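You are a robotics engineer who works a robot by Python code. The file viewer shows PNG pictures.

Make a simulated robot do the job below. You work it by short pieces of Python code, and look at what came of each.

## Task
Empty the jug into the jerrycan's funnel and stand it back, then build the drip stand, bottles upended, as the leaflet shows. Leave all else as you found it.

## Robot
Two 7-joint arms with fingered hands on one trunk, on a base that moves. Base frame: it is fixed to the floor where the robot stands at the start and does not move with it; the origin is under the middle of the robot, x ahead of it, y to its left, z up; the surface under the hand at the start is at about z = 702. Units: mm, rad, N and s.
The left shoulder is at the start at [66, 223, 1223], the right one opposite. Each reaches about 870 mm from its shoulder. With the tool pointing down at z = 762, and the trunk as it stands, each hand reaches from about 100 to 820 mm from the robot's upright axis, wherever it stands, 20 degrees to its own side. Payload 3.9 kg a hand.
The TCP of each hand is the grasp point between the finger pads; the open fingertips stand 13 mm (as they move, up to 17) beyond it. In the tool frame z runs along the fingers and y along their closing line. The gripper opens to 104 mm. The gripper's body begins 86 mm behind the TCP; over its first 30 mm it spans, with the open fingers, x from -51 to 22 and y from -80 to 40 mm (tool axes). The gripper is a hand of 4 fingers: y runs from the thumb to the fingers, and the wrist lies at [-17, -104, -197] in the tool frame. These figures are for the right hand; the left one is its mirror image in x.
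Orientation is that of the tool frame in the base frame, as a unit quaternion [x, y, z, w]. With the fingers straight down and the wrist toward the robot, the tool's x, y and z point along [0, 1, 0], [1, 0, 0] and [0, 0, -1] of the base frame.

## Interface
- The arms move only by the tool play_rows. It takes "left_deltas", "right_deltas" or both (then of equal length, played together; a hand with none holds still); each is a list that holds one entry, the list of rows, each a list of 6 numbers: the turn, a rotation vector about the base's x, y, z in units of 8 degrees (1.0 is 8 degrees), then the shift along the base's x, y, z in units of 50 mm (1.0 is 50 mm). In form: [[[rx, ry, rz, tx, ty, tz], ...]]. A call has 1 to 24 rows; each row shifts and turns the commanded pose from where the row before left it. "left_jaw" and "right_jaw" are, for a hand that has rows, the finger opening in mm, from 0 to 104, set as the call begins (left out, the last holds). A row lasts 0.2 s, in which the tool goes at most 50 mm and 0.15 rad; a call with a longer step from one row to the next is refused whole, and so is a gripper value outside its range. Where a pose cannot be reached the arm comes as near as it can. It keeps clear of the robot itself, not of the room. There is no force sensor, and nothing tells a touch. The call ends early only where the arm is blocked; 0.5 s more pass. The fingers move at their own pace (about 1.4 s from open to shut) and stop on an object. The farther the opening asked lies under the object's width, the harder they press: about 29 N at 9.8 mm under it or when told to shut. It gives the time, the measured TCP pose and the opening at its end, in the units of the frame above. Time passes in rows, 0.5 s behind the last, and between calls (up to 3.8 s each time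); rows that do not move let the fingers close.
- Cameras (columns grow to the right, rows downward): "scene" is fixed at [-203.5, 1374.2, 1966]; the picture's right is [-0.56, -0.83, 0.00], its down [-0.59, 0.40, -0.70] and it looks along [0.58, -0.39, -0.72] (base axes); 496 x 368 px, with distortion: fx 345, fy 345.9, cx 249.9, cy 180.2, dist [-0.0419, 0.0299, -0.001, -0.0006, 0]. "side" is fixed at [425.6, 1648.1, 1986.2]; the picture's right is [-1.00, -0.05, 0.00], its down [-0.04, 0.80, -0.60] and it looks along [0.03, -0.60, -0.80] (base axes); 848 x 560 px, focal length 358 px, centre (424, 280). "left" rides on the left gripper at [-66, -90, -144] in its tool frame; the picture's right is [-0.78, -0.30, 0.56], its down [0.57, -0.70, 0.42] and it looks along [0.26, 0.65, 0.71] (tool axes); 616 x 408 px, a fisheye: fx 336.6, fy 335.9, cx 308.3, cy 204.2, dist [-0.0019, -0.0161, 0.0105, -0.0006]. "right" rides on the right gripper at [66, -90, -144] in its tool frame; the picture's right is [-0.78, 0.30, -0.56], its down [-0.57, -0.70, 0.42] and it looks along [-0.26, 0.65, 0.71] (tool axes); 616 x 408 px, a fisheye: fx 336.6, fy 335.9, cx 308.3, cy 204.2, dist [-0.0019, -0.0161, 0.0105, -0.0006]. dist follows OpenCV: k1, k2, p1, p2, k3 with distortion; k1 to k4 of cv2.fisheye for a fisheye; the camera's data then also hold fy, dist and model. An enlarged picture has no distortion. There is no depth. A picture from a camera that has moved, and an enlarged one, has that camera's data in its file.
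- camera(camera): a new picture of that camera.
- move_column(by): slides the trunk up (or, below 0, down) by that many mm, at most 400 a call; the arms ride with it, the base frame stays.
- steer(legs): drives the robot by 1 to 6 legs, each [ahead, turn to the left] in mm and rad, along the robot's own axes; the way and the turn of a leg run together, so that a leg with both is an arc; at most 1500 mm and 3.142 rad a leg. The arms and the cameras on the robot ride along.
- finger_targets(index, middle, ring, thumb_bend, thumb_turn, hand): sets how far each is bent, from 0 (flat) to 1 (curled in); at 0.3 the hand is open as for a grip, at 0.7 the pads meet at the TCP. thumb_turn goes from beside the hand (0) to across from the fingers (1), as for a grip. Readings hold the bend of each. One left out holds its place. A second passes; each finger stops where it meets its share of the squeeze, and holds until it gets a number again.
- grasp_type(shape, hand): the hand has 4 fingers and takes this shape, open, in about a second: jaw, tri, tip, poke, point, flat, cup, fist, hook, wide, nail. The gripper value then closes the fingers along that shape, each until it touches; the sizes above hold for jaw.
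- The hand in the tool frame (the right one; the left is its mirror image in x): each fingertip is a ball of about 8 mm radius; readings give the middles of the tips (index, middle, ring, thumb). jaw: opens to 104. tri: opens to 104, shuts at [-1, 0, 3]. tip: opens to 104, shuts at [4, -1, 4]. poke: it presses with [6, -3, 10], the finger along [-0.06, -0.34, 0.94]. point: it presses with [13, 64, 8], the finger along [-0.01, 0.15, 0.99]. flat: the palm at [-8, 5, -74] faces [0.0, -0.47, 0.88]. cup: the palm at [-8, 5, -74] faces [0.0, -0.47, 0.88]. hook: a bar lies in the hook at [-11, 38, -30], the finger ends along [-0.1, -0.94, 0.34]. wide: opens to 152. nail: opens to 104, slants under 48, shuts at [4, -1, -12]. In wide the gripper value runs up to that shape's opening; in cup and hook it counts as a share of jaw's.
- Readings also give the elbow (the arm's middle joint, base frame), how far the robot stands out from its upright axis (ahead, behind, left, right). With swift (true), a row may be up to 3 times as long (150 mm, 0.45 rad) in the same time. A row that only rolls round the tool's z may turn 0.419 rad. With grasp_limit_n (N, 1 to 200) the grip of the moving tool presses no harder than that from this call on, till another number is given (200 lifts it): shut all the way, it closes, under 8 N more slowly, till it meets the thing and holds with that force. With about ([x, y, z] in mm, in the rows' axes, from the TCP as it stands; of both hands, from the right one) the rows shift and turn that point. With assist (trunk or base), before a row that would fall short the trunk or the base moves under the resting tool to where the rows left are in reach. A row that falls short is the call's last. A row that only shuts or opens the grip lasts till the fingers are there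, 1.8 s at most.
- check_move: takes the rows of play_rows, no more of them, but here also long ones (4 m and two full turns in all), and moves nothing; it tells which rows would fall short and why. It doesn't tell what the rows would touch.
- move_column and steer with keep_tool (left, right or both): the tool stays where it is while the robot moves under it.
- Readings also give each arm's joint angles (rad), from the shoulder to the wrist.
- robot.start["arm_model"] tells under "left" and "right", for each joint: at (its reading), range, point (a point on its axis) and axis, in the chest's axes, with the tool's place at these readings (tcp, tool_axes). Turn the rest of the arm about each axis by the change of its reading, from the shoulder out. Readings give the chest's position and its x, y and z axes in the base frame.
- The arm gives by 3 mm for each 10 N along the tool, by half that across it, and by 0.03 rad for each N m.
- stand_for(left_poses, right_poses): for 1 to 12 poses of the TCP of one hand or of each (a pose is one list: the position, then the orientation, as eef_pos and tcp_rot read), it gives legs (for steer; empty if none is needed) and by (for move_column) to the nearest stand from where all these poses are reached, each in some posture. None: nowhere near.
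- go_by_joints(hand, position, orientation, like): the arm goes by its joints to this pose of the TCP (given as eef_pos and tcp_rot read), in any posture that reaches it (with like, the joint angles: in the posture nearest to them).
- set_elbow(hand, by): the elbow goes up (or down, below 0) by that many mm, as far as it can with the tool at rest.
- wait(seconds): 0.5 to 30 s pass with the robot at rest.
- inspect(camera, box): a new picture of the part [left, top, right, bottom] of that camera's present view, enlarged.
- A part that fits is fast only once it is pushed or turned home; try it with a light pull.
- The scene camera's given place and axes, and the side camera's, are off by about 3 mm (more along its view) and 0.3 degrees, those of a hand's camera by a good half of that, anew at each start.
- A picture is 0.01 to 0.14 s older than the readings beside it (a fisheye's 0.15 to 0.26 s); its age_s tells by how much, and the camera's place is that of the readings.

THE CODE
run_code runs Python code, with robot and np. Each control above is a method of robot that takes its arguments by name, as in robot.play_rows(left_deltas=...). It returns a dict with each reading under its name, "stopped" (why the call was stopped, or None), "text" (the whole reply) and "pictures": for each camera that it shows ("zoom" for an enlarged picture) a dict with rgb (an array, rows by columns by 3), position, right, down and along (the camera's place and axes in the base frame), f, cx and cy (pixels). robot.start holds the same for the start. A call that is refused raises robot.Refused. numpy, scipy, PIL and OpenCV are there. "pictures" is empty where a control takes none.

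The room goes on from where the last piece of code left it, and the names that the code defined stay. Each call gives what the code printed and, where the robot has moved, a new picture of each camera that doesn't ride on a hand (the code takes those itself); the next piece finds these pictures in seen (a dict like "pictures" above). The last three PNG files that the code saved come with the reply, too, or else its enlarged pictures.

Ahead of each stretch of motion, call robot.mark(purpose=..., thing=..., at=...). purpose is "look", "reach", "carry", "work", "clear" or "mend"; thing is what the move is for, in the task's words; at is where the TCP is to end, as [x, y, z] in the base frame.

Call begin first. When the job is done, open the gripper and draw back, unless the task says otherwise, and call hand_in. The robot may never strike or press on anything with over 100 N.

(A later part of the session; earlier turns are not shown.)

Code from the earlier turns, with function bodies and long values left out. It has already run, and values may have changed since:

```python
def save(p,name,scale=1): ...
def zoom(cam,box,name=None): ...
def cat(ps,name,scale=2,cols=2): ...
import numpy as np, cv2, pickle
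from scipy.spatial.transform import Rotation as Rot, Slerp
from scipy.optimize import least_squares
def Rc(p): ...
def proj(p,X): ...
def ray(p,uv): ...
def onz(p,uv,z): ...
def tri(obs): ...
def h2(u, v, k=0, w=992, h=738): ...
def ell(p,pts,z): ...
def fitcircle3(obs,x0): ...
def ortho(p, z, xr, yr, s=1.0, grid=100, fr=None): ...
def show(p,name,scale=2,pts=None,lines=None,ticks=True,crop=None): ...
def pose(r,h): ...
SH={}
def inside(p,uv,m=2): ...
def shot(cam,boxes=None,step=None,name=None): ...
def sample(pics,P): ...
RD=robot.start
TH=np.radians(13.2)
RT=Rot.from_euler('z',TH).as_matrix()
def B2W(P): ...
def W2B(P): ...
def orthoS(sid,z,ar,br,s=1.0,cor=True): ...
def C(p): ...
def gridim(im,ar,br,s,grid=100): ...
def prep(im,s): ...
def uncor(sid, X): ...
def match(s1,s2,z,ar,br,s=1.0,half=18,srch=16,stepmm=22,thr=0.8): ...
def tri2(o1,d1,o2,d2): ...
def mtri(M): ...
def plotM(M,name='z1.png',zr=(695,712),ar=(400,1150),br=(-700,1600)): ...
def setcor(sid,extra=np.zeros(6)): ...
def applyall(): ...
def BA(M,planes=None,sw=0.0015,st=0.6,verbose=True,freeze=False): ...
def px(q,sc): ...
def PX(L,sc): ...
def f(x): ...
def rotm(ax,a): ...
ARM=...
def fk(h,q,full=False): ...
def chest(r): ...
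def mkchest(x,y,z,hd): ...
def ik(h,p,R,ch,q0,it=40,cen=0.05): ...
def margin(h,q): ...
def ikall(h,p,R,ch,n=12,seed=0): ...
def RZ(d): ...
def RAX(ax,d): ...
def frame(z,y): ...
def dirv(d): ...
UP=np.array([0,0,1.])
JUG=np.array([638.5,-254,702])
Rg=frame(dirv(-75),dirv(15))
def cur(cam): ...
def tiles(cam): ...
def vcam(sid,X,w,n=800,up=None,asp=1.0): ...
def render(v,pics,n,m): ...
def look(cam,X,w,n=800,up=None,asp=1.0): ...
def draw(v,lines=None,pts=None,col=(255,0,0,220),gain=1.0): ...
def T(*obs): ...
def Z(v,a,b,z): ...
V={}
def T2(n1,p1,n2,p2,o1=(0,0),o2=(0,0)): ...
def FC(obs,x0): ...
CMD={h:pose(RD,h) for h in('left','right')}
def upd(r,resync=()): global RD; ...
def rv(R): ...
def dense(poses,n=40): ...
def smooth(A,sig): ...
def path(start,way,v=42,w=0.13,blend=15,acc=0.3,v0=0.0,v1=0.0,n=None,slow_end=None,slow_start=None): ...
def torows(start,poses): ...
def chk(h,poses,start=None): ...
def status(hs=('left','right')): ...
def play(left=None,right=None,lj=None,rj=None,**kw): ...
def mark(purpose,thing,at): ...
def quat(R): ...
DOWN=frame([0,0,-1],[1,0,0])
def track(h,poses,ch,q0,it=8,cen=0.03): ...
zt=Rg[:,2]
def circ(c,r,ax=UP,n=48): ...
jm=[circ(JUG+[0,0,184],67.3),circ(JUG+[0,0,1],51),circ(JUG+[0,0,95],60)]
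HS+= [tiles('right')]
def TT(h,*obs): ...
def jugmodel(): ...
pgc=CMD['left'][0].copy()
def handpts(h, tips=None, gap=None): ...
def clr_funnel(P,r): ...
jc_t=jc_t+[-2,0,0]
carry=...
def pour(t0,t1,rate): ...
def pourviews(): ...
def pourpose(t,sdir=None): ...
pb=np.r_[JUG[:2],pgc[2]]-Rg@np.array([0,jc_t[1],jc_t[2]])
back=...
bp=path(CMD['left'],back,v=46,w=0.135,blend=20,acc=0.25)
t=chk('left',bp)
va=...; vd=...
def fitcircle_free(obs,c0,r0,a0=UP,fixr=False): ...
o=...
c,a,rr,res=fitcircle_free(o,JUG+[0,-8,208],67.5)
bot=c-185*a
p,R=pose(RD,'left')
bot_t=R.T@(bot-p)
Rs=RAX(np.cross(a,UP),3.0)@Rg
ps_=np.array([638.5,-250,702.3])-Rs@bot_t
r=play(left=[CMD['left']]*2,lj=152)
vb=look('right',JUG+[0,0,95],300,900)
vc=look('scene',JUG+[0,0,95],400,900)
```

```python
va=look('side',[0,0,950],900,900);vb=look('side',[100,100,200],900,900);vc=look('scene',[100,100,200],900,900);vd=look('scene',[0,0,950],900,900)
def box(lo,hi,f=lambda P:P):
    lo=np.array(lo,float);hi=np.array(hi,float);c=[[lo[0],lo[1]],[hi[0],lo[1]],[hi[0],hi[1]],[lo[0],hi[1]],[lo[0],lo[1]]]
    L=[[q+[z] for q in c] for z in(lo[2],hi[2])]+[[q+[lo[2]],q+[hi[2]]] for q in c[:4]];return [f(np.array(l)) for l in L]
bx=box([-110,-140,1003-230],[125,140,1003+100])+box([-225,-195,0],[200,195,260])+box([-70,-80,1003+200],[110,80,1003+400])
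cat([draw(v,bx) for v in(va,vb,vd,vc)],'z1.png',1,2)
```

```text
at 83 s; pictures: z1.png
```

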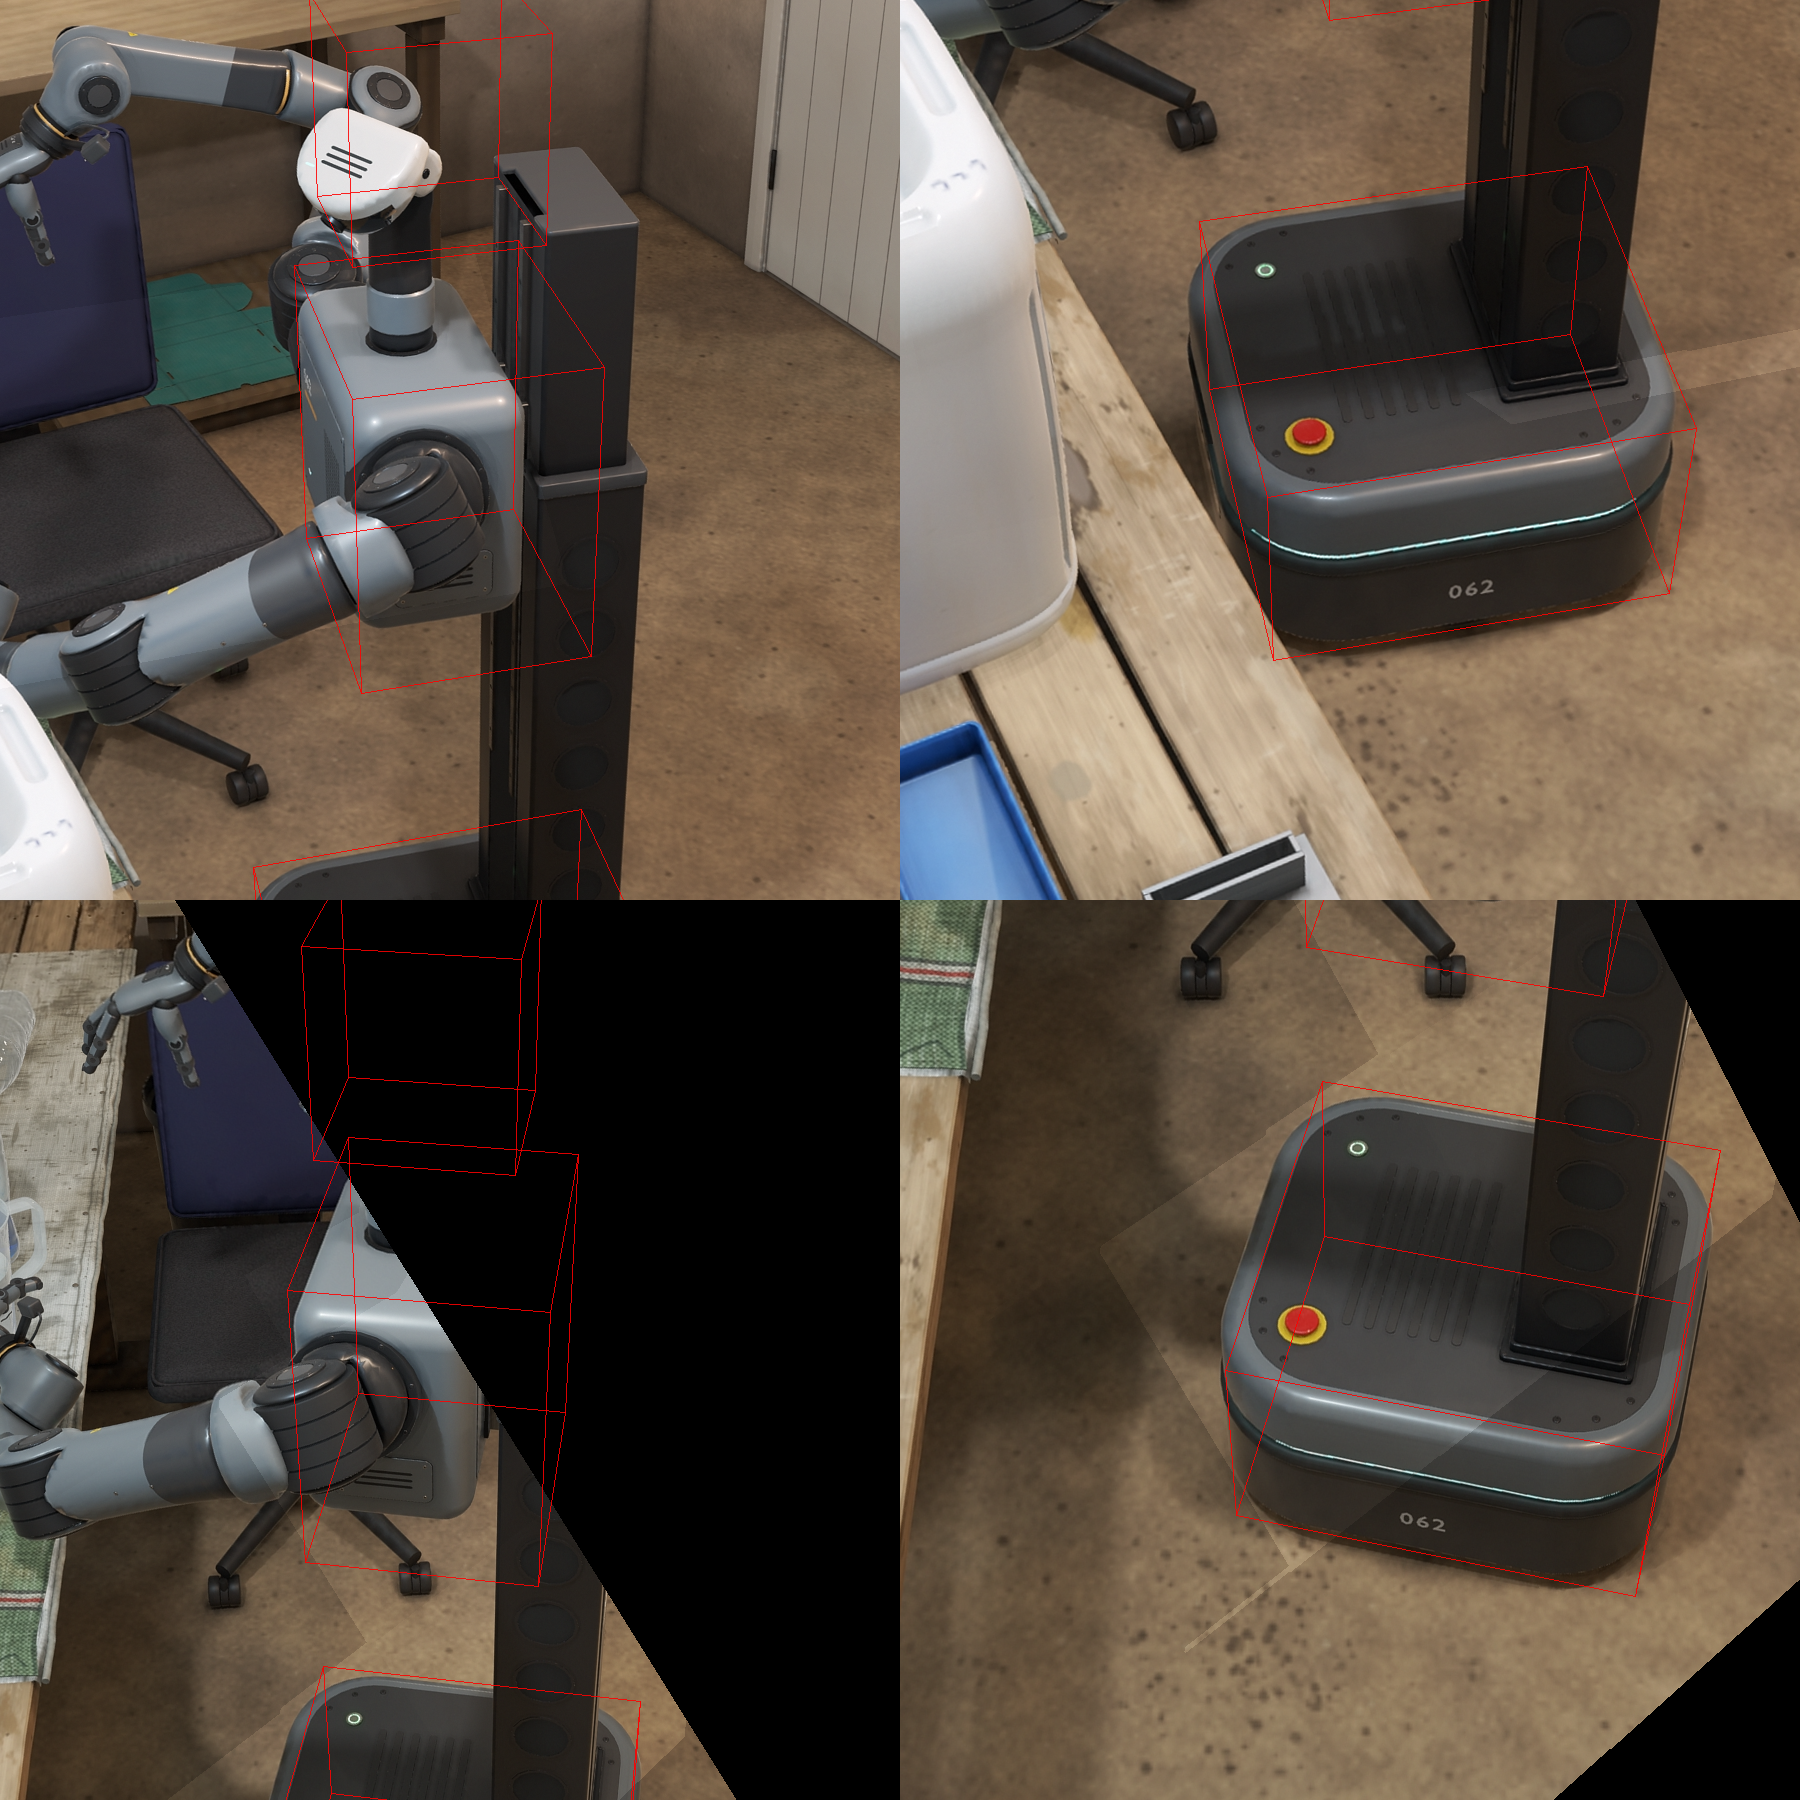

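```python
THo=TH;RTo=RT.copy();TH=np.radians(13.95);RT=Rot.from_euler('z',TH).as_matrix()
def cv(P): return W2B(np.array(P,float)@RTo.T)
print('green b',T2('hs',(238,568),'hd',(420,1648),(0,0),(0,950)),'yellow b',T2('hs',(790,329),'hd',(625,1134),(0,0),(0,950)),'leaflet top',T2('hs',(47,529),'hd',(335,1741),(0,0),(0,950)))
for n,P in dict(sockL=[531.7,1196.3,742.3],sockR=[537.1,785.7,742],trayFL=[631.3,962.7,742],trayBR=[717.7,617.6,742],shelfc=[668.1,1212.7,728],plateL=[780.5,1419.4,727.8],post1=[800,728.4,947],post2=[801.2,648.7,947],
   fo=[1013.7,862.9,772.7],fr=[781,857.9,771.5],fy=[907.1,946.2,783.6],fg=[910.9,658.4,784.8],bb=[832.8,950.3,924],bo=[760.3,945.7,924],br=[792.6,776.2,924],cap=[925,865,724],rack=[908.2,874,744],leaf=[865,1015,707],jer=[525,545,700],edge=[420,1000,700],wall=[1092,500,700]).items(): print(n,cv(P))
vb=look('side',B2W([600,1200,700]),1100,950,up=B2W([1,0,0]));V['bf1']=look('side',B2W(cv([975,790,735])),130,950,up=B2W([1,0,0]));V['bf2']=look('scene',B2W(cv([975,790,735])),130,950,up=UP)
cat([V['bf1'],V['bf2']],'z1.png',1,2)
```

```text
green b [1024.84  938.04  922.25    0.14] yellow b [1025.45  716.59  923.97    0.01] leaflet top [1028.73 1003.46  972.      0.32]
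sockL [ 547.31 1189.24  742.3 ]
sockR [547.34 778.6  742.  ]
trayFL [643.85 954.35 742.  ]
trayBR [725.72 608.15 742.  ]
shelfc [ 683.92 1203.85  728.  ]
plateL [ 799.01 1409.06  727.8 ]
post1 [809.47 717.87 947.  ]
post2 [809.62 638.16 947.  ]
fo [1024.91  849.56  772.7 ]
fr [792.16 847.6  771.5 ]
fy [919.41 934.25 783.6 ]
fg [919.44 646.42 784.8 ]
bb [845.17 939.32 924.  ]
bo [772.61 935.67 924.  ]
br [802.69 765.76 924.  ]
cap [936.24 852.82 724.  ]
rack [919.56 862.04 744.  ]
leaf [ 878.21 1003.59  707.  ]
jer [532.09 538.08 700.  ]
edge [433.05 994.42 700.  ]
wall [1098.45  485.66  700.  ]
at 83 s; pictures: z1.png
```

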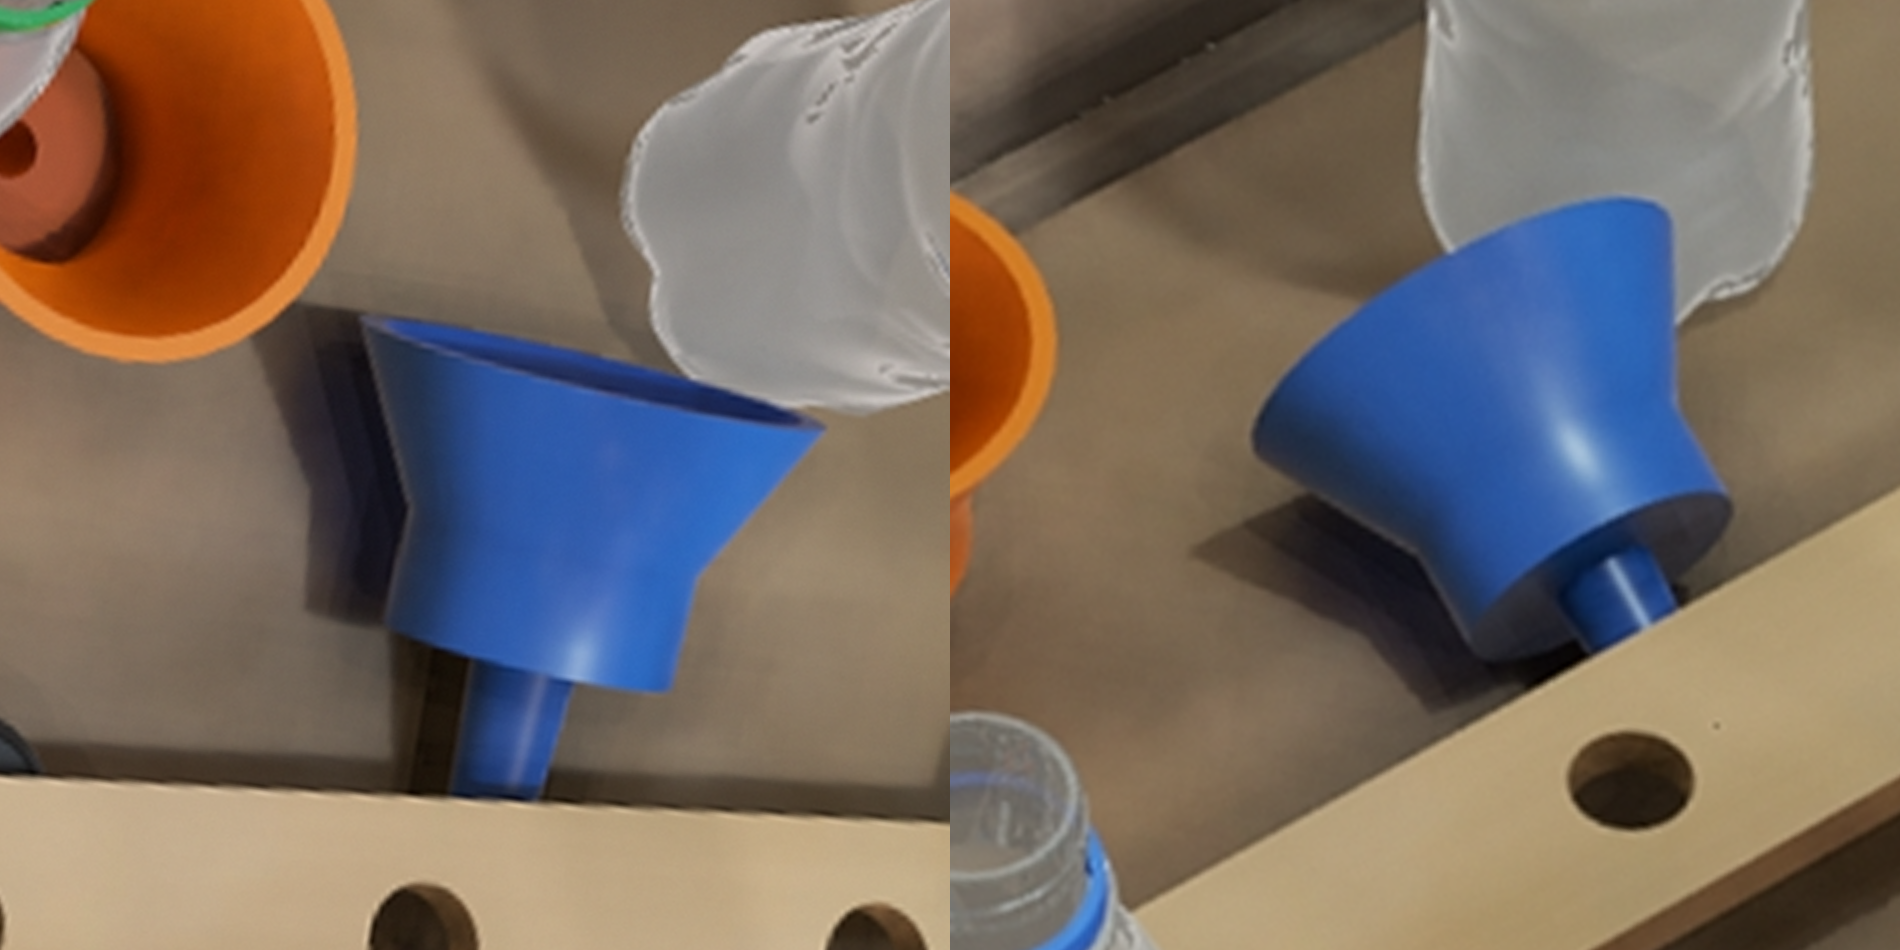

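```python
def brot(ax,a):
    K=np.array([[0,-ax[2],ax[1]],[ax[2],0,-ax[0]],[-ax[1],ax[0],0]]);return np.eye(3)+np.sin(a)[:,None,None]*K+(1-np.cos(a))[:,None,None]*(K@K)
def bfk(h,Q):
    m=ARM[h];N=len(Q);R=np.tile(np.eye(3),(N,1,1));t=np.zeros((N,3));pts=np.zeros((N,7,3));axs=np.zeros((N,7,3))
    for i in range(7):
        pts[:,i]=R@m['pt'][i]+t;axs[:,i]=R@m['ax'][i];R=R@brot(m['ax'][i],Q[:,i]-m['at'][i]);t=pts[:,i]-R@m['pt'][i]
    return R@m['tcp']+t,R@m['R'],pts,axs
def bik(h,pc,Rk,Q,it=35):
    m=ARM[h];Q=Q.copy()
    for k in range(it+1):
        pp,RR,pts,axs=bfk(h,Q);e=np.c_[(pc-pp)/300,Rot.from_matrix(Rk@RR.transpose(0,2,1)).as_rotvec()]
        if k==it: break
        J=np.concatenate([np.cross(axs,pp[:,None]-pts)/300,axs],2).transpose(0,2,1)
        for rep in range(2):
            dq=(J.transpose(0,2,1)@np.linalg.solve(J@J.transpose(0,2,1)+2e-3*np.eye(6),e[:,:,None]))[:,:,0]
            lim=((Q<=m['rng'][:,0]+.031)&(dq<0))|((Q>=m['rng'][:,1]-.031)&(dq>0))
            if not lim.any(): break
            J=J*(~lim)[:,None,:]
        dq*=np.minimum(1,0.5/np.maximum(np.abs(dq).max(1),1e-9))[:,None]
        Q=np.clip(Q+dq,m['rng'][:,0]+.03,m['rng'][:,1]-.03)
    return Q,300*np.linalg.norm(e,axis=1),pts
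def sd_box(P,lo,hi):
    c=(np.array(lo)+hi)/2;q=np.abs(P-c)-(np.array(hi)-lo)/2;return np.linalg.norm(np.maximum(q,0),axis=-1)+np.minimum(q.max(-1),0)
def sd_rev(P,c,zs,rs):
    rho=np.hypot(P[...,0]-c[0],P[...,1]-c[1]);z=P[...,2];pr=np.array([[0,zs[0]]]+list(zip(rs,zs))+[[0,zs[-1]]],float);d=np.full(rho.shape,1e9)
    for A,B_ in zip(pr[:-1],pr[1:]):
        u=B_-A;t=np.clip(((rho-A[0])*u[0]+(z-A[1])*u[1])/max(u@u,1e-9),0,1);d=np.minimum(d,np.hypot(rho-A[0]-t*u[0],z-A[1]-t*u[1]))
    ins=(z>zs[0])&(z<zs[-1])&(rho<np.interp(z,zs,rs));return np.where(ins,-d,d)
def sd_leaf(P):
    n1=np.array([-265,0,151])/305.;d1=(P-[878,0,707])@n1;d=np.maximum(np.maximum(d1,P[...,2]-972),np.maximum(1003-P[...,1],P[...,1]-1432));return d
BZ=np.array([0,150,172,190,196,218.]);BR=np.array([30,30,26,17,16,14.])
def Obottle(c): return lambda P:sd_rev(P,c,706+BZ,BR)
def Oinv(c): return lambda P:sd_rev(P,c,(1022-BZ)[::-1],BR[::-1])
def Ofun(c,top): return lambda P:sd_rev(P,c,np.array([top-66,top-40,top-39.9,top-23,top]),[6,6,20,21,33])
def Obox(lo,hi): return lambda P:sd_box(P,lo,hi)
def Opost(b,a=547.3,z0=707): return lambda P:np.minimum(np.minimum(sd_box(P,[a-45,b-6,z0],[a+45,b+6,z0+88]),sd_box(P,[a-30,b-6,z0],[a+30,b+6,z0+215])),sd_box(P,[a-4,b-4,z0],[a+4,b+4,z0+241]))
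BOT=dict(red=[802.7,765.8],yellow=[1025.5,716.6],green=[1024.8,938],blue=[845.2,939.3],orange=[772.6,935.7])
FNL=dict(red=[792.2,847.6,771.5],yellow=[919.4,934.3,783.6],green=[919.4,646.4,784.8],orange=[1024.9,849.6,772.7])
SA,SB=547.3,983.9;HOLE={c:SB+74*(2-i) for i,c in enumerate(['red','yellow','green','blue','orange'])}
FUNB=W2B([555,449,1162])
OB=dict(table=Obox([430,-1000,640],[1100,1900,706]),wall=Obox([1098,-1000,0],[1300,2000,2500]),jer=Obox([528,240,700],[765,540,1087]),jfun=lambda P:sd_rev(P,FUNB,[1080,1150,1162],[32,78,80]),leaf=sd_leaf,
  rack=Obox([899,612,738],[940,972,744]),sockL=Obox([497,1178,706],[597,1200,742]),sockR=Obox([497,768,706],[597,790,742]),post1=Opost(717.9,809.5,706),post2=Opost(638.2,809.6,706),
  tray=Obox([641,606,706],[727,956,742]),shelf=Obox([644,978,706],[724,1430,728]),plate=Obox([759,978,706],[839,1430,728]),f_blue=Obox([950,745,706],[995,812,770]))
for c in BOT: OB['b_'+c]=Obottle(BOT[c])
for c in FNL: OB['f_'+c]=Ofun(FNL[c],FNL[c][2])
def clear(S,ob,skip=()):
    best=np.full(S.shape[:-2],1e9);name=np.full(S.shape[:-2],'',dtype=object)
    for k,f in ob.items():
        if k in skip: continue
        d=(f(S[...,:3])-S[...,3]).min(-1);name=np.where(d<best,k,name);best=np.minimum(best,d)
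    return best,name
def armsph(pts):
    out=[]
    for i,j,r0,r1 in((1,3,56,54),(3,5,54,44)):
        for t in np.linspace(0,1,9): out.append(np.c_[pts[:,i]*(1-t)+pts[:,j]*t,np.full(len(pts),r0*(1-t)+r1*t)])
    return np.stack(out,1)
def place(S,p,R): return np.c_[S[:,:3]@R.T+p,S[:,3]]
def selfclr(Sc): return np.minimum((sd_box(Sc[...,:3],[-40,-135,-170],[125,135,90])-Sc[...,3]).min(-1),(sd_box(Sc[...,:3],[-10,-70,90],[130,70,340])-Sc[...,3]).min(-1))
def bmargin(h,Q): m=ARM[h];return np.minimum(Q-m['rng'][:,0],m['rng'][:,1]-Q).min(1)
def seeds(h,n=60,seed=0):
    rs=np.random.RandomState(seed);m=ARM[h];return m['rng'][:,0]+(m['rng'][:,1]-m['rng'][:,0])*(0.1+0.8*rs.rand(n,7))
def postures(h,p,R,st,ob,n=60,Q0=None):
    # p,R, st=(a,b,z,heading deg) in the bench frame
    c=np.array(st[:3],float);Rb=RZ(st[3]);Q,e,pts=bik(h,Rb.T@(np.array(p)-c),Rb.T@R,seeds(h,n) if Q0 is None else Q0)
    k=e<2
    if not k.any(): return []
    Q=Q[k];pts=pts[k];A=armsph(pts);sc=np.minimum(selfclr(A[:,10:]),selfclr(place(handpts(h,gap=80),Rb.T@(np.array(p)-c),Rb.T@R)))
    A[...,:3]=A[...,:3]@Rb.T+c;cl,nm=clear(A,ob);mg=bmargin(h,Q);sco=np.minimum(np.minimum(mg*100,cl),sc+10)
    return sorted([(round(s,0),round(m,2),round(a),n_,round(b),q,e_@Rb.T+c) for s,m,a,n_,b,q,e_ in zip(sco,mg,cl,nm,sc,Q,pts[:,3])],key=lambda o:-o[0])
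def HD(yaw=0,tilt=0,side=0):
    # fingers down, y turned by yaw from +a; then leaned so that the fingers point ahead (tilt) and left (side)
    return RAX([1,0,0],side)@RAX([0,1,0],-tilt)@RZ(yaw)@DOWN
def hclr(h,p,R,gap,ob,skip=()):
    d,n=clear(place(handpts(h,gap=gap),np.array(p,float),R),ob,skip);return round(float(d)),str(n)
def BP(p,R): return B2W(p),RT@R
def PB(pose_): return W2B(pose_[0]),RT.T@pose_[1]
def obs_at(stage):
    ob=dict(OB)
    if stage>=1: ob['tray']=Obox([SA-43,SB-175,707],[SA+43,SB+175,743])
    if stage>=2: ob['post1']=Opost(1189.2);ob['post2']=Opost(778.6)
    if stage>=3: ob['shelf']=Obox([SA-40,SB-226,795],[SA+40,SB+226,801])
    if stage>=4:
        for c in HOLE: ob['f_'+c]=Ofun([SA,HOLE[c]],841)
    if stage>=5: ob['plate']=Obox([SA-40,SB-226,922],[SA+40,SB+226,928])
    return ob
# hand-only clearance of the funnel picks for each yaw
ob=obs_at(3)
for c in FNL:
    for h in('left','right'):
        print(c,h,[(y,)+hclr(h,np.array(FNL[c])-[0,0,6],HD(y),80,ob,('f_'+c,)) for y in range(-90,91,30)])
for h,y in(('left',-90),('right',-90),('right',90),('left',90)):
    print('post1',h,y,[(t,)+hclr(h,[809.5,717.9,903],HD(y,t),22,obs_at(1),('post1',)) for t in(0,20,40)],'post2',[(t,)+hclr(h,[809.5,638.2,903],HD(y,t),30,obs_at(1),('post1','post2')) for t in(0,20,40)])
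```

```text
red left [(-90, -22, 'b_orange'), (-60, -41, 'b_orange'), (-30, -8, 'b_orange'), (0, 9, 'b_orange'), (30, -6, 'b_blue'), (60, -13, 'b_orange'), (90, -31, 'b_red')]
red right [(-90, -41, 'b_orange'), (-60, -28, 'b_red'), (-30, -8, 'b_red'), (0, 1, 'b_red'), (30, -1, 'b_red'), (60, -25, 'b_red'), (90, -41, 'b_red')]
yellow left [(-90, 13, 'leaf'), (-60, 13, 'b_blue'), (-30, -7, 'b_blue'), (0, -42, 'b_blue'), (30, -32, 'b_blue'), (60, -6, 'b_blue'), (90, -5, 'b_blue')]
yellow right [(-90, -9, 'leaf'), (-60, -8, 'b_blue'), (-30, -41, 'b_blue'), (0, -34, 'b_blue'), (30, -7, 'b_green'), (60, -2, 'leaf'), (90, -5, 'leaf')]
green left [(-90, 16, 'b_red'), (-60, 25, 'rack'), (-30, 20, 'b_red'), (0, 16, 'b_yellow'), (30, 25, 'b_yellow'), (60, 23, 'rack'), (90, 23, 'rack')]
green right [(-90, 8, 'b_yellow'), (-60, 19, 'b_red'), (-30, 26, 'rack'), (0, 17, 'b_red'), (30, 24, 'b_yellow'), (60, 15, 'b_yellow'), (90, 23, 'rack')]
orange left [(-90, -37, 'b_green'), (-60, -31, 'b_green'), (-30, -9, 'wall'), (0, -1, 'wall'), (30, 1, 'b_green'), (60, -24, 'b_green'), (90, -21, 'wall')]
orange right [(-90, -38, 'b_green'), (-60, -2, 'b_green'), (-30, 2, 'wall'), (0, -1, 'wall'), (30, -9, 'wall'), (60, -6, 'b_green'), (90, -12, 'b_green')]
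post1 left -90 [(0, 4, 'b_red'), (20, 3, 'b_red'), (40, 4, 'b_red')] post2 [(0, 46, 'jer'), (20, 41, 'jer'), (40, 38, 'jer')]
post1 right -90 [(0, 5, 'b_red'), (20, 3, 'b_red'), (40, 3, 'b_red')] post2 [(0, 38, 'jer'), (20, 36, 'jer'), (40, 36, 'jer')]
post1 right 90 [(0, -11, 'b_red'), (20, -9, 'b_red'), (40, -9, 'b_red')] post2 [(0, -20, 'jer'), (20, -45, 'jer'), (40, -58, 'jer')]
post1 left 90 [(0, -12, 'b_red'), (20, -10, 'b_red'), (40, -8, 'b_red')] post2 [(0, -22, 'jer'), (20, -57, 'jer'), (40, -58, 'jer')]
at 83 s; pictures: none, as the robot has not moved
```

```python
import time
def bestp(h,p,R,st,ob,n=40):
    o=postures(h,p,R,st,ob,n)
    return (o[0][:5] if o else None)
t0=time.time()
ops=[('tray pick R','right',[684,781,728],HD(0),0),('tray put R','right',[SA,SB,730],HD(0),0),('tray pick R t20','right',[684,781,728],HD(0,-15),0),
 ('post1 L20','left',[809.5,717.9,903],HD(-90,25),1),('post2 L20','left',[809.5,638.2,903],HD(-90,25),1),('sockL L','left',[SA,1189,904],HD(-90,25),1),('sockR L','left',[SA,778.6,904],HD(-90,25),1),
 ('post1 R','right',[809.5,717.9,903],HD(-90,25),1),('post2 R','right',[809.5,638.2,903],HD(-90,25),1),('sockL R','right',[SA,1189,904],HD(-90,25),1),('sockR R','right',[SA,778.6,904],HD(-90,25),1),
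 ('shelf pick','left',[684,1204,724],HD(0),2),('shelf top','left',[SA,SB,960],HD(0),2),('shelf down','left',[SA,SB,798],HD(0),2),('plate pick','left',[799,1204,724],HD(0),4)]
for st in[(150,960,1150,0),(190,960,1200,0),(190,920,1200,0),(190,960,1280,0)]:
    print(st)
    for n,h,p,R,sg in ops: print('   ',n,bestp(h,p,R,st,obs_at(sg)))
print(time.time()-t0)
```

```text
(150, 960, 1150, 0)
    tray pick R (np.float64(62.0), np.float64(0.62), 130, 'sockR', 146)
    tray put R (np.float64(54.0), np.float64(0.54), 158, 'table', 61)
    tray pick R t20 (np.float64(67.0), np.float64(0.67), 81, 'jer', 198)
    post1 L20 (np.float64(48.0), np.float64(0.48), 134, 'b_red', 216)
    post2 L20 None
    sockL L (np.float64(32.0), np.float64(0.32), 316, 'sockL', 215)
    sockR L (np.float64(43.0), np.float64(0.43), 148, 'table', 72)
    post1 R (np.float64(36.0), np.float64(0.36), 133, 'b_red', 237)
    post2 R (np.float64(37.0), np.float64(0.37), 116, 'post1', 130)
    sockL R (np.float64(4.0), np.float64(0.04), 305, 'sockL', 114)
    sockR R (np.float64(16.0), np.float64(0.16), 270, 'jer', 122)
    shelf pick (np.float64(-18.0), np.float64(0.61), -18, 'post1', 179)
    shelf top (np.float64(22.0), np.float64(0.22), 248, 'post1', 116)
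    shelf down (np.float64(35.0), np.float64(0.35), 130, 'post1', 116)
    plate pick (np.float64(55.0), np.float64(0.69), 55, 'post1', 276)
(190, 960, 1200, 0)
    tray pick R (np.float64(61.0), np.float64(0.61), 92, 'jer', 178)
    tray put R (np.float64(63.0), np.float64(0.63), 174, 'table', 65)
    tray pick R t20 (np.float64(67.0), np.float64(0.67), 75, 'jer', 188)
    post1 L20 (np.float64(54.0), np.float64(0.54), 134, 'b_red', 216)
    post2 L20 None
    sockL L (np.float64(26.0), np.float64(0.26), 316, 'sockL', 194)
    sockR L (np.float64(44.0), np.float64(0.44), 178, 'table', 43)
    post1 R (np.float64(31.0), np.float64(0.31), 133, 'b_red', 96)
    post2 R (np.float64(37.0), np.float64(0.37), 116, 'post1', 105)
    sockL R None
    sockR R (np.float64(14.0), np.float64(0.14), 293, 'tray', 82)
    shelf pick (np.float64(-18.0), np.float64(0.07), -18, 'post1', 248)
    shelf top (np.float64(13.0), np.float64(0.13), 249, 'post1', 76)
    shelf down (np.float64(33.0), np.float64(0.33), 119, 'post1', 39)
    plate pick (np.float64(54.0), np.float64(0.54), 61, 'post1', 273)
(190, 920, 1200, 0)
    tray pick R (np.float64(64.0), np.float64(0.64), 85, 'jer', 159)
    tray put R (np.float64(61.0), np.float64(0.61), 172, 'table', 65)
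    tray pick R t20 (np.float64(68.0), np.float64(0.7), 68, 'jer', 167)
    post1 L20 (np.float64(69.0), np.float64(0.69), 134, 'b_red', 223)
    post2 L20 (np.float64(37.0), np.float64(0.37), 112, 'post1', 200)
    sockL L (np.float64(33.0), np.float64(0.33), 316, 'sockL', 211)
    sockR L (np.float64(34.0), np.float64(0.34), 284, 'b_orange', 81)
    post1 R (np.float64(28.0), np.float64(0.28), 133, 'b_red', 225)
    post2 R (np.float64(31.0), np.float64(0.31), 116, 'post1', 110)
    sockL R None
    sockR R (np.float64(23.0), np.float64(0.23), 277, 'jer', 82)
    shelf pick (np.float64(-18.0), np.float64(0.62), -18, 'post1', 232)
    shelf top (np.float64(4.0), np.float64(0.04), 252, 'post1', 76)
    shelf down (np.float64(24.0), np.float64(0.24), 123, 'post1', 48)
    plate pick (np.float64(57.0), np.float64(0.64), 57, 'post1', 280)
(190, 960, 1280, 0)
    tray pick R (np.float64(89.0), np.float64(0.89), 103, 'jer', 182)
    tray put R (np.float64(77.0), np.float64(0.77), 176, 'table', 102)
    tray pick R t20 (np.float64(88.0), np.float64(0.92), 88, 'jer', 183)
    post1 L20 (np.float64(38.0), np.float64(0.38), 134, 'b_red', 190)
    post2 L20 None
    sockL L (np.float64(41.0), np.float64(0.41), 316, 'sockL', 204)
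    sockR L (np.float64(57.0), np.float64(0.57), 243, 'sockL', 65)
    post1 R (np.float64(37.0), np.float64(0.37), 133, 'b_red', 98)
    post2 R (np.float64(45.0), np.float64(0.45), 109, 'jer', 145)
    sockL R None
    sockR R (np.float64(21.0), np.float64(0.36), 293, 'tray', 11)
    shelf pick (np.float64(-16.0), np.float64(0.03), -16, 'post1', 136)
    shelf top (np.float64(21.0), np.float64(0.21), 249, 'post1', 76)
    shelf down (np.float64(58.0), np.float64(0.58), 147, 'post1', 68)
    plate pick (np.float64(55.0), np.float64(0.85), 55, 'post1', 248)
4.655339002609253
at 83 s; pictures: none, as the robot has not moved
```

```python
pup=np.array([590,-90,1060.])
cl=path(CMD['left'],[(ps_-85*zt+[0,0,8],Rg),(ps_-105*zt+[0,0,150],Rg),(pup,Rg)],blend=20,slow_start=(30,18))
t=chk('left',cl);print(len(cl),t)
if 'fall short' not in t:
    mark('clear','jug',pup);play(left=cl)
    r=upd(robot.grasp_type(shape='jaw',hand='left'))
    mark('reach','drip stand parts',pup+[0,0,225])
    r=upd(robot.move_column(by=225))
    for h in CMD: CMD[h]=(CMD[h][0]+[0,0,225],CMD[h][1])
    status();print(RD['stands out'],RD['left_shape'],RD['left_finger_gap'])
    vb=look('scene',JUG+[0,0,95],500,900);vc=look('scene',[480,380,850],700,900)
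    cat([draw(vb,jm),vc],'z1.png',1,2)
st=(190,925,1225,0)
def fam(h,p,R,st,ob,n=80):
    seen_={}
    for o in postures(h,p,R,st,ob,n):
        k=(o[5][5]>0,o[5][0]>0.9,int(np.round((o[5][4]+o[5][6])/3)))
        if k not in seen_ and o[0]>10: seen_[k]=o;print('      ',o[:5],o[5],o[6].round())
for n,h,p,R,sg in[('tray pick','right',[684,781,728],HD(0),0),('tray put','right',[SA,SB,730],HD(0),0),('post1','left',[809.5,717.9,903],HD(-90,25),1),('sockL','left',[SA,1189,904],HD(-90,25),1),('sockR','left',[SA,778.6,904],HD(-90,25),1),
   ('shelf180','left',[684,1204,724],HD(180),2),('shelftop180','left',[SA,SB,960],HD(180),2),('shelfdown180','left',[SA,SB,798],HD(180),2),('plate180','left',[799,1204,724],HD(180),4)]:
    print(n);fam(h,p,R,st,obs_at(sg))
```

```text
12 every row is in reach
left fingertips at the last pose, as now bent (base frame): [[666.0, -54.0, 1075.0], [667.0, -56.0, 1049.0], [667.0, -53.0, 1023.0], [505.0, -99.0, 1060.0]]
left B [ 551.49 -230.55 1284.  ] err [ 0.58 -0.97 -1.  ] [-0.04  0.18  0.11] gap 96.3 q [ 1.56  1.09 -1.54  2.03 -0.29 -0.62 -2.67] elb [ 398.93  303.48 1298.5 ]
right B [ 319.68 -463.13 1265.7 ] err [ 1.27 -2.79  0.7 ] [0.08 0.37 0.16] gap 103.8 q [ 1.48  2.39 -1.13  2.08 -1.13  1.06 -3.01] elb [-138.87 -439.17 1345.4 ]
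t 90.5 chest [  -0.12    0.75 1228.  ] base [1.6, -3.8, -0.001]
[661.0, 235.0, 467.0, 535.0] jaw 96.3
tray pick
       (np.float64(71.0), np.float64(0.71), 90, 'jer', 162) [ 0.13  0.66 -0.89  1.8  -0.07 -1.01  1.12] [318. 545. 987.]
       (np.float64(35.0), np.float64(0.68), 35, 'jer', 194) [ 0.52  0.92 -1.37  1.83  0.01 -0.96  1.58] [ 400.  501. 1064.]
       (np.float64(24.0), np.float64(0.24), 32, 'jer', 219) [ 1.33  0.84 -2.32  1.83  0.05 -0.83  2.38] [ 527.  559. 1201.]
tray put
       (np.float64(64.0), np.float64(0.64), 176, 'table', 77) [ 0.11  0.27 -1.28  1.74 -0.46 -1.36  1.4 ] [302. 652. 942.]
       (np.float64(57.0), np.float64(0.57), 67, 'jer', 124) [ 1.    0.38 -1.99  1.87  0.17 -1.44  2.21] [ 516.  660. 1074.]
       (np.float64(54.0), np.float64(0.54), 77, 'jer', 101) [ 0.59  0.41 -1.67  1.81 -0.11 -1.47  1.84] [430. 628. 997.]
       (np.float64(31.0), np.float64(0.31), 177, 'table', 59) [-0.37 -0.05 -0.7   1.91  2.55  1.1  -2.55] [178. 739. 948.]
       (np.float64(25.0), np.float64(0.25), 143, 'jer', 126) [ 1.32  0.23 -1.92  1.72 -2.61  1.32 -0.97] [ 555.  727. 1148.]
post1
       (np.float64(64.0), np.float64(0.64), 134, 'b_red', 217) [ 1.38  0.24 -1.53  1.23  1.16 -0.54 -0.25] [ 561. 1113. 1175.]
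       (np.float64(60.0), np.float64(0.6), 134, 'b_red', 216) [ 1.43  0.2  -1.6   0.83 -1.24  0.49  2.15] [ 562. 1097. 1186.]
       (np.float64(36.0), np.float64(0.36), 134, 'b_red', 195) [ 1.93  0.02 -2.21  1.16  2.4  -0.08 -0.64] [ 539. 1018. 1298.]
       (np.float64(31.0), np.float64(0.31), 134, 'b_red', 155) [ 0.89 -0.09 -0.75  1.13  0.63 -0.99 -0.73] [ 491. 1066. 1054.]
       (np.float64(29.0), np.float64(0.29), 134, 'b_red', 209) [ 1.85  0.1  -2.28  1.22  1.13  0.04  0.54] [ 553. 1047. 1284.]
       (np.float64(23.0), np.float64(0.23), 134, 'b_red', 152) [ 0.87 -0.17 -0.31  0.88 -2.55  1.01  1.93] [ 488. 1054. 1057.]
sockL
       (np.float64(36.0), np.float64(0.36), 316, 'sockL', 215) [-0.64  1.16  0.18  2.15 -1.39  0.89  1.39] [ 160. 1408. 1136.]
       (np.float64(15.0), np.float64(0.15), 316, 'sockL', 215) [ 0.96  2.03 -1.9   2.36 -0.28  0.27  0.49] [ 257. 1422. 1321.]
       (np.float64(14.0), np.float64(0.14), 316, 'sockL', 215) [-0.53  2.35 -0.08  2.26 -2.62 -0.35 -2.86] [ 342. 1364. 1398.]
sockR
       (np.float64(38.0), np.float64(0.38), 208, 'table', 33) [ 0.12  0.09 -1.09  2.13  0.06 -1.34 -0.53] [ 308. 1146.  938.]
       (np.float64(35.0), np.float64(0.35), 284, 'b_orange', 87) [ 1.76  0.47 -2.09  2.17  0.14 -0.7   1.24] [ 567. 1152. 1293.]
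       (np.float64(32.0), np.float64(0.32), 284, 'b_orange', 87) [ 2.02  0.35 -2.24  2.13 -0.03 -0.6   1.67] [ 548. 1098. 1354.]
       (np.float64(31.0), np.float64(0.31), 284, 'b_orange', 87) [ 2.01  0.34 -1.91  2.02 -2.55  0.59 -2.02] [ 545. 1089. 1358.]
       (np.float64(22.0), np.float64(0.22), 217, 'sockL', 87) [ 0.59  0.39 -0.98  2.04 -2.6   1.18  2.79] [ 448. 1217. 1008.]
shelf180
       (np.float64(54.0), np.float64(0.54), 86, 'post1', 255) [ 1.15  0.65 -2.02  0.69 -0.91  1.47  0.08] [ 530. 1251. 1137.]
       (np.float64(38.0), np.float64(0.38), 71, 'post1', 253) [ 0.96  0.71 -1.4   1.09  1.71 -1.61 -2.62] [ 506. 1276. 1112.]
       (np.float64(25.0), np.float64(0.25), 46, 'post1', 234) [ 0.82  0.61 -1.    0.65 -1.83  1.75  0.12] [ 492. 1260. 1076.]
       (np.float64(22.0), np.float64(0.22), 41, 'post1', 233) [ 0.76  0.64 -1.02  1.09  1.4  -1.79 -2.63] [ 479. 1272. 1068.]
       (np.float64(12.0), np.float64(0.12), 65, 'post1', 173) [ 1.03 -0.24  1.54  0.65 -1.32 -1.74  2.88] [ 505. 1068. 1070.]
shelftop180
       (np.float64(56.0), np.float64(0.56), 214, 'b_orange', 166) [ 1.55  0.87 -1.74  1.75 -0.92  1.45  0.98] [ 540. 1270. 1272.]
       (np.float64(48.0), np.float64(0.48), 214, 'b_orange', 166) [ 1.74  0.87 -1.72  2.04  2.37 -1.32 -1.92] [ 537. 1254. 1324.]
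shelfdown180
       (np.float64(72.0), np.float64(0.72), 87, 'b_orange', 230) [ 1.29  0.65 -1.84  1.46 -1.07  1.28  0.84] [ 548. 1237. 1179.]
       (np.float64(71.0), np.float64(0.71), 87, 'b_orange', 233) [ 1.44  0.64 -1.85  1.8   2.11 -1.15 -1.99] [ 559. 1221. 1220.]
       (np.float64(31.0), np.float64(0.31), 49, 'post1', 196) [ 0.8   0.6  -1.18  1.44 -1.61  1.7   0.93] [ 487. 1258. 1067.]
       (np.float64(30.0), np.float64(0.3), 46, 'post1', 196) [ 0.78  0.63 -1.18  1.83  1.57 -1.71 -1.85] [ 481. 1267. 1066.]
plate180
at 96 s; pictures: scene, side, z1.png
```

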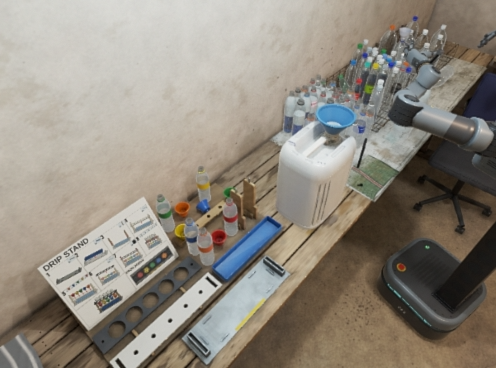

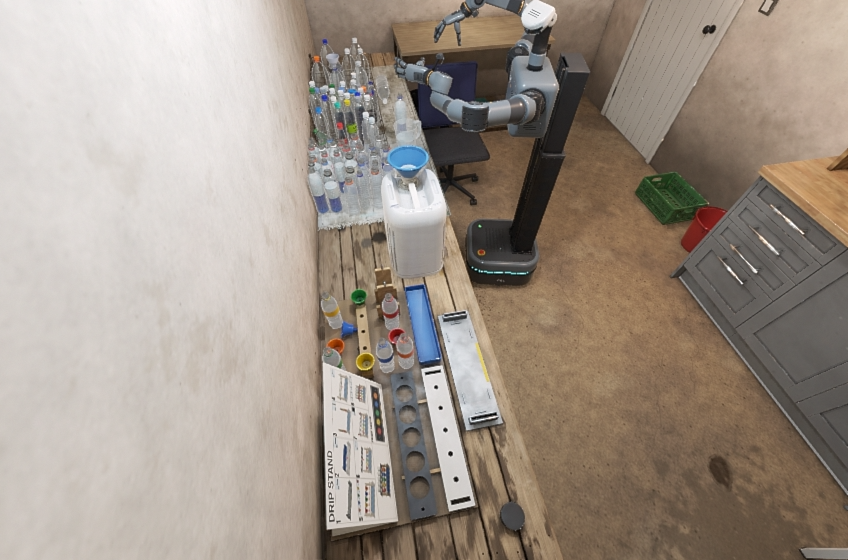

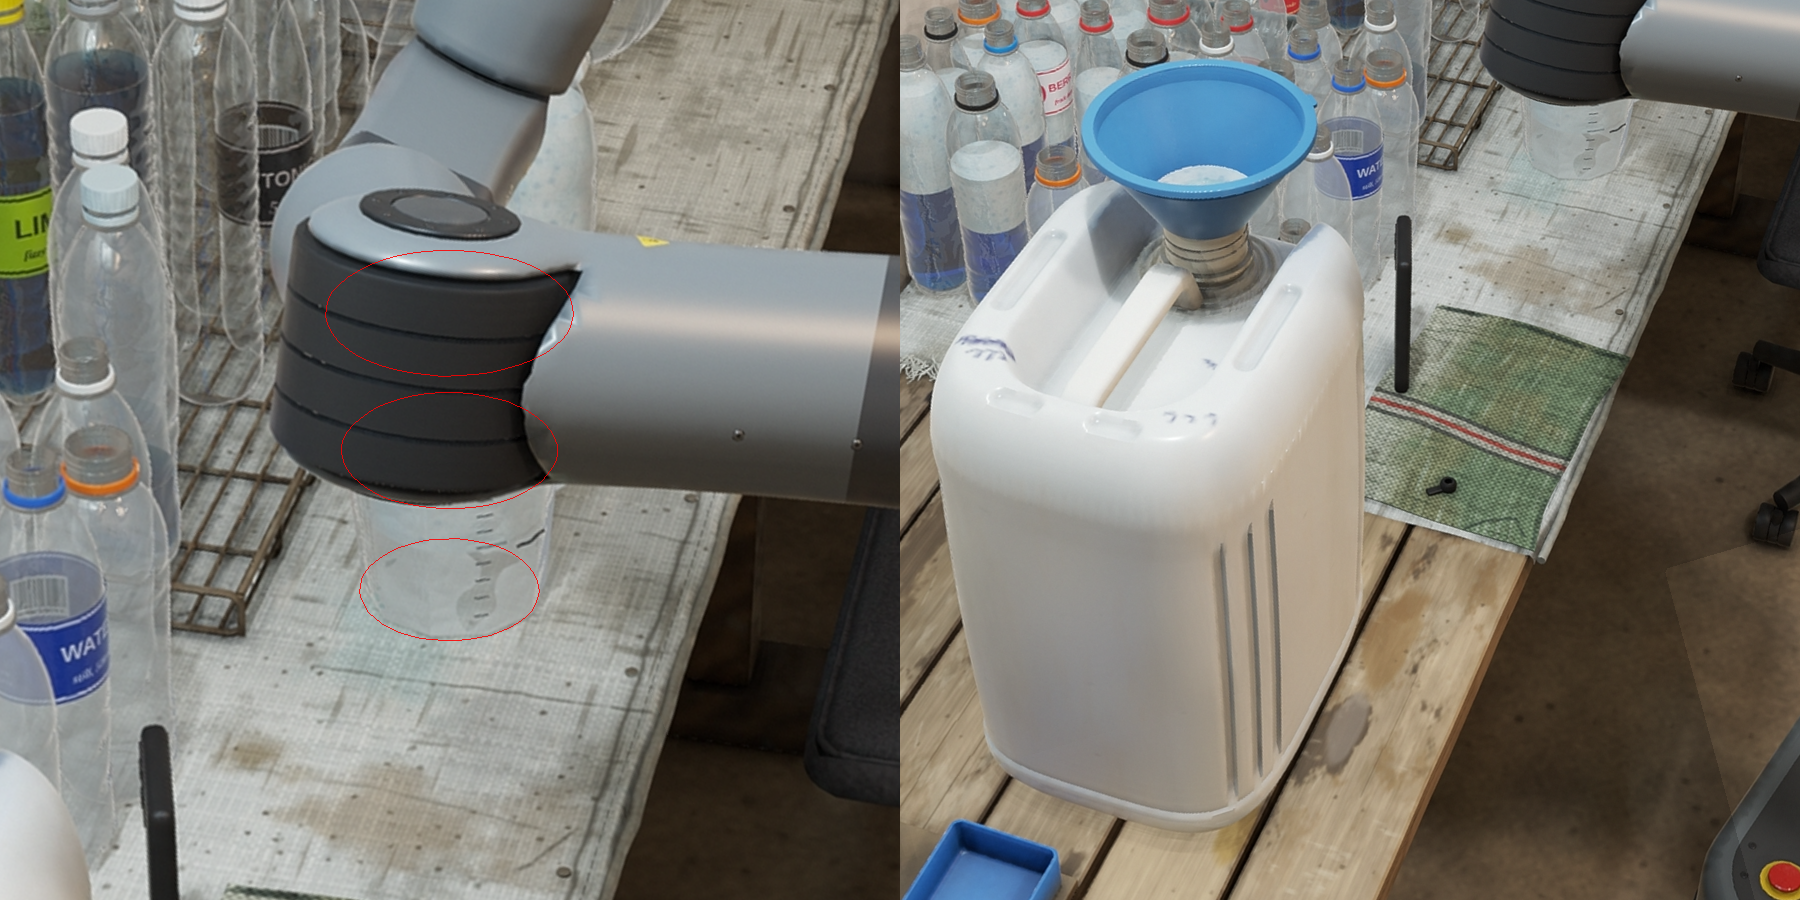

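```python
def tochest(h): c,Rc_=chest(RD);p,R=CMD[h];return Rc_.T@(p-c),Rc_.T@R
def drive(legs,**kw):
    b0=np.array(RD['robot x, y, heading']);old={h:(CMD[h][0]-pose(RD,h)[0],CMD[h][1]@pose(RD,h)[1].T) for h in CMD}
    r=upd(robot.steer(legs=[[float(a),float(b)] for a,b in legs],**kw),resync=('left','right'))
    b=RD['robot x, y, heading'];print('base at',W2B([b[0],b[1],0])[:2],'heading',round(np.degrees(b[2]-TH),2));return r
h1=np.radians(87)
mark('reach','drip stand parts',B2W([610,560,1265]))
r=drive([[0,h1+TH],[788,0],[150*h1,-h1]]);status()
```

```text
base at [179.28 922.9 ] heading 1.0
left B [ 770.24  839.27 1285.6 ] err [0. 0. 0.] [0. 0. 0.] gap 96.3 q [ 1.56  1.09 -1.54  2.03 -0.29 -0.62 -2.67] elb [ 486.09 1319.33 1298.6 ]
right B [ 608.46  555.91 1266.3 ] err [0. 0. 0.] [0. 0. 0.] gap 103.8 q [ 1.48  2.4  -1.13  2.08 -1.12  1.05 -3.02] elb [ 161.23  459.48 1347.2 ]
t 108.8 chest [ 180.66  918.95 1229.4 ] base [-48.5, 938.9, 0.261]
at 109 s; pictures: scene, side
```

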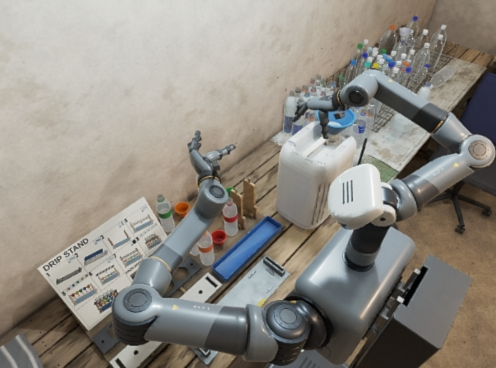

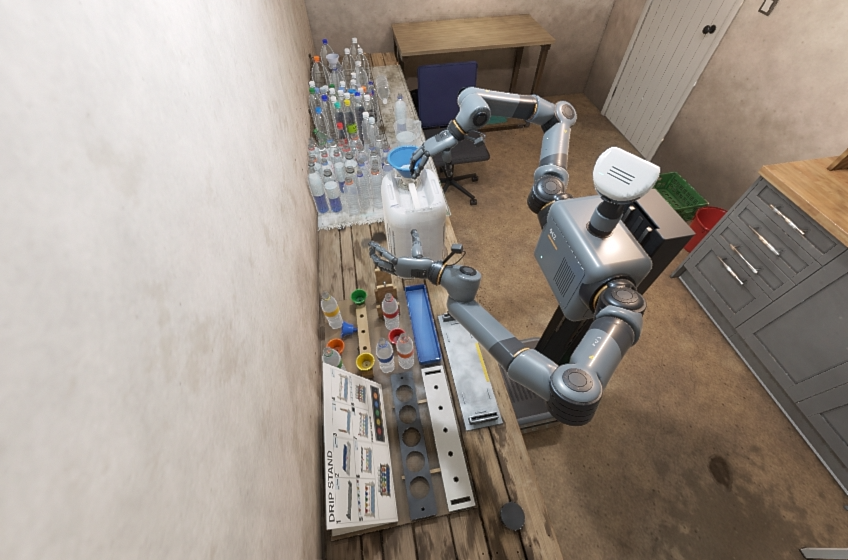

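```python
sl=tiles('left');sr=tiles('right');HS+=[sl,sr]
cat([SH[sl]['full'],SH[sr]['full']],'z1.png',1.5,2)
va=look('right',B2W([920,790,725]),420,1400,up=UP,asp=0.8);vb=look('left',B2W([920,790,725]),420,1400,up=UP,asp=0.8)
cat([va],'z2.png',1,1);cat([vb],'z3.png',1,1)
```

```text
at 124 s; pictures: z1.png, z2.png, z3.png
```

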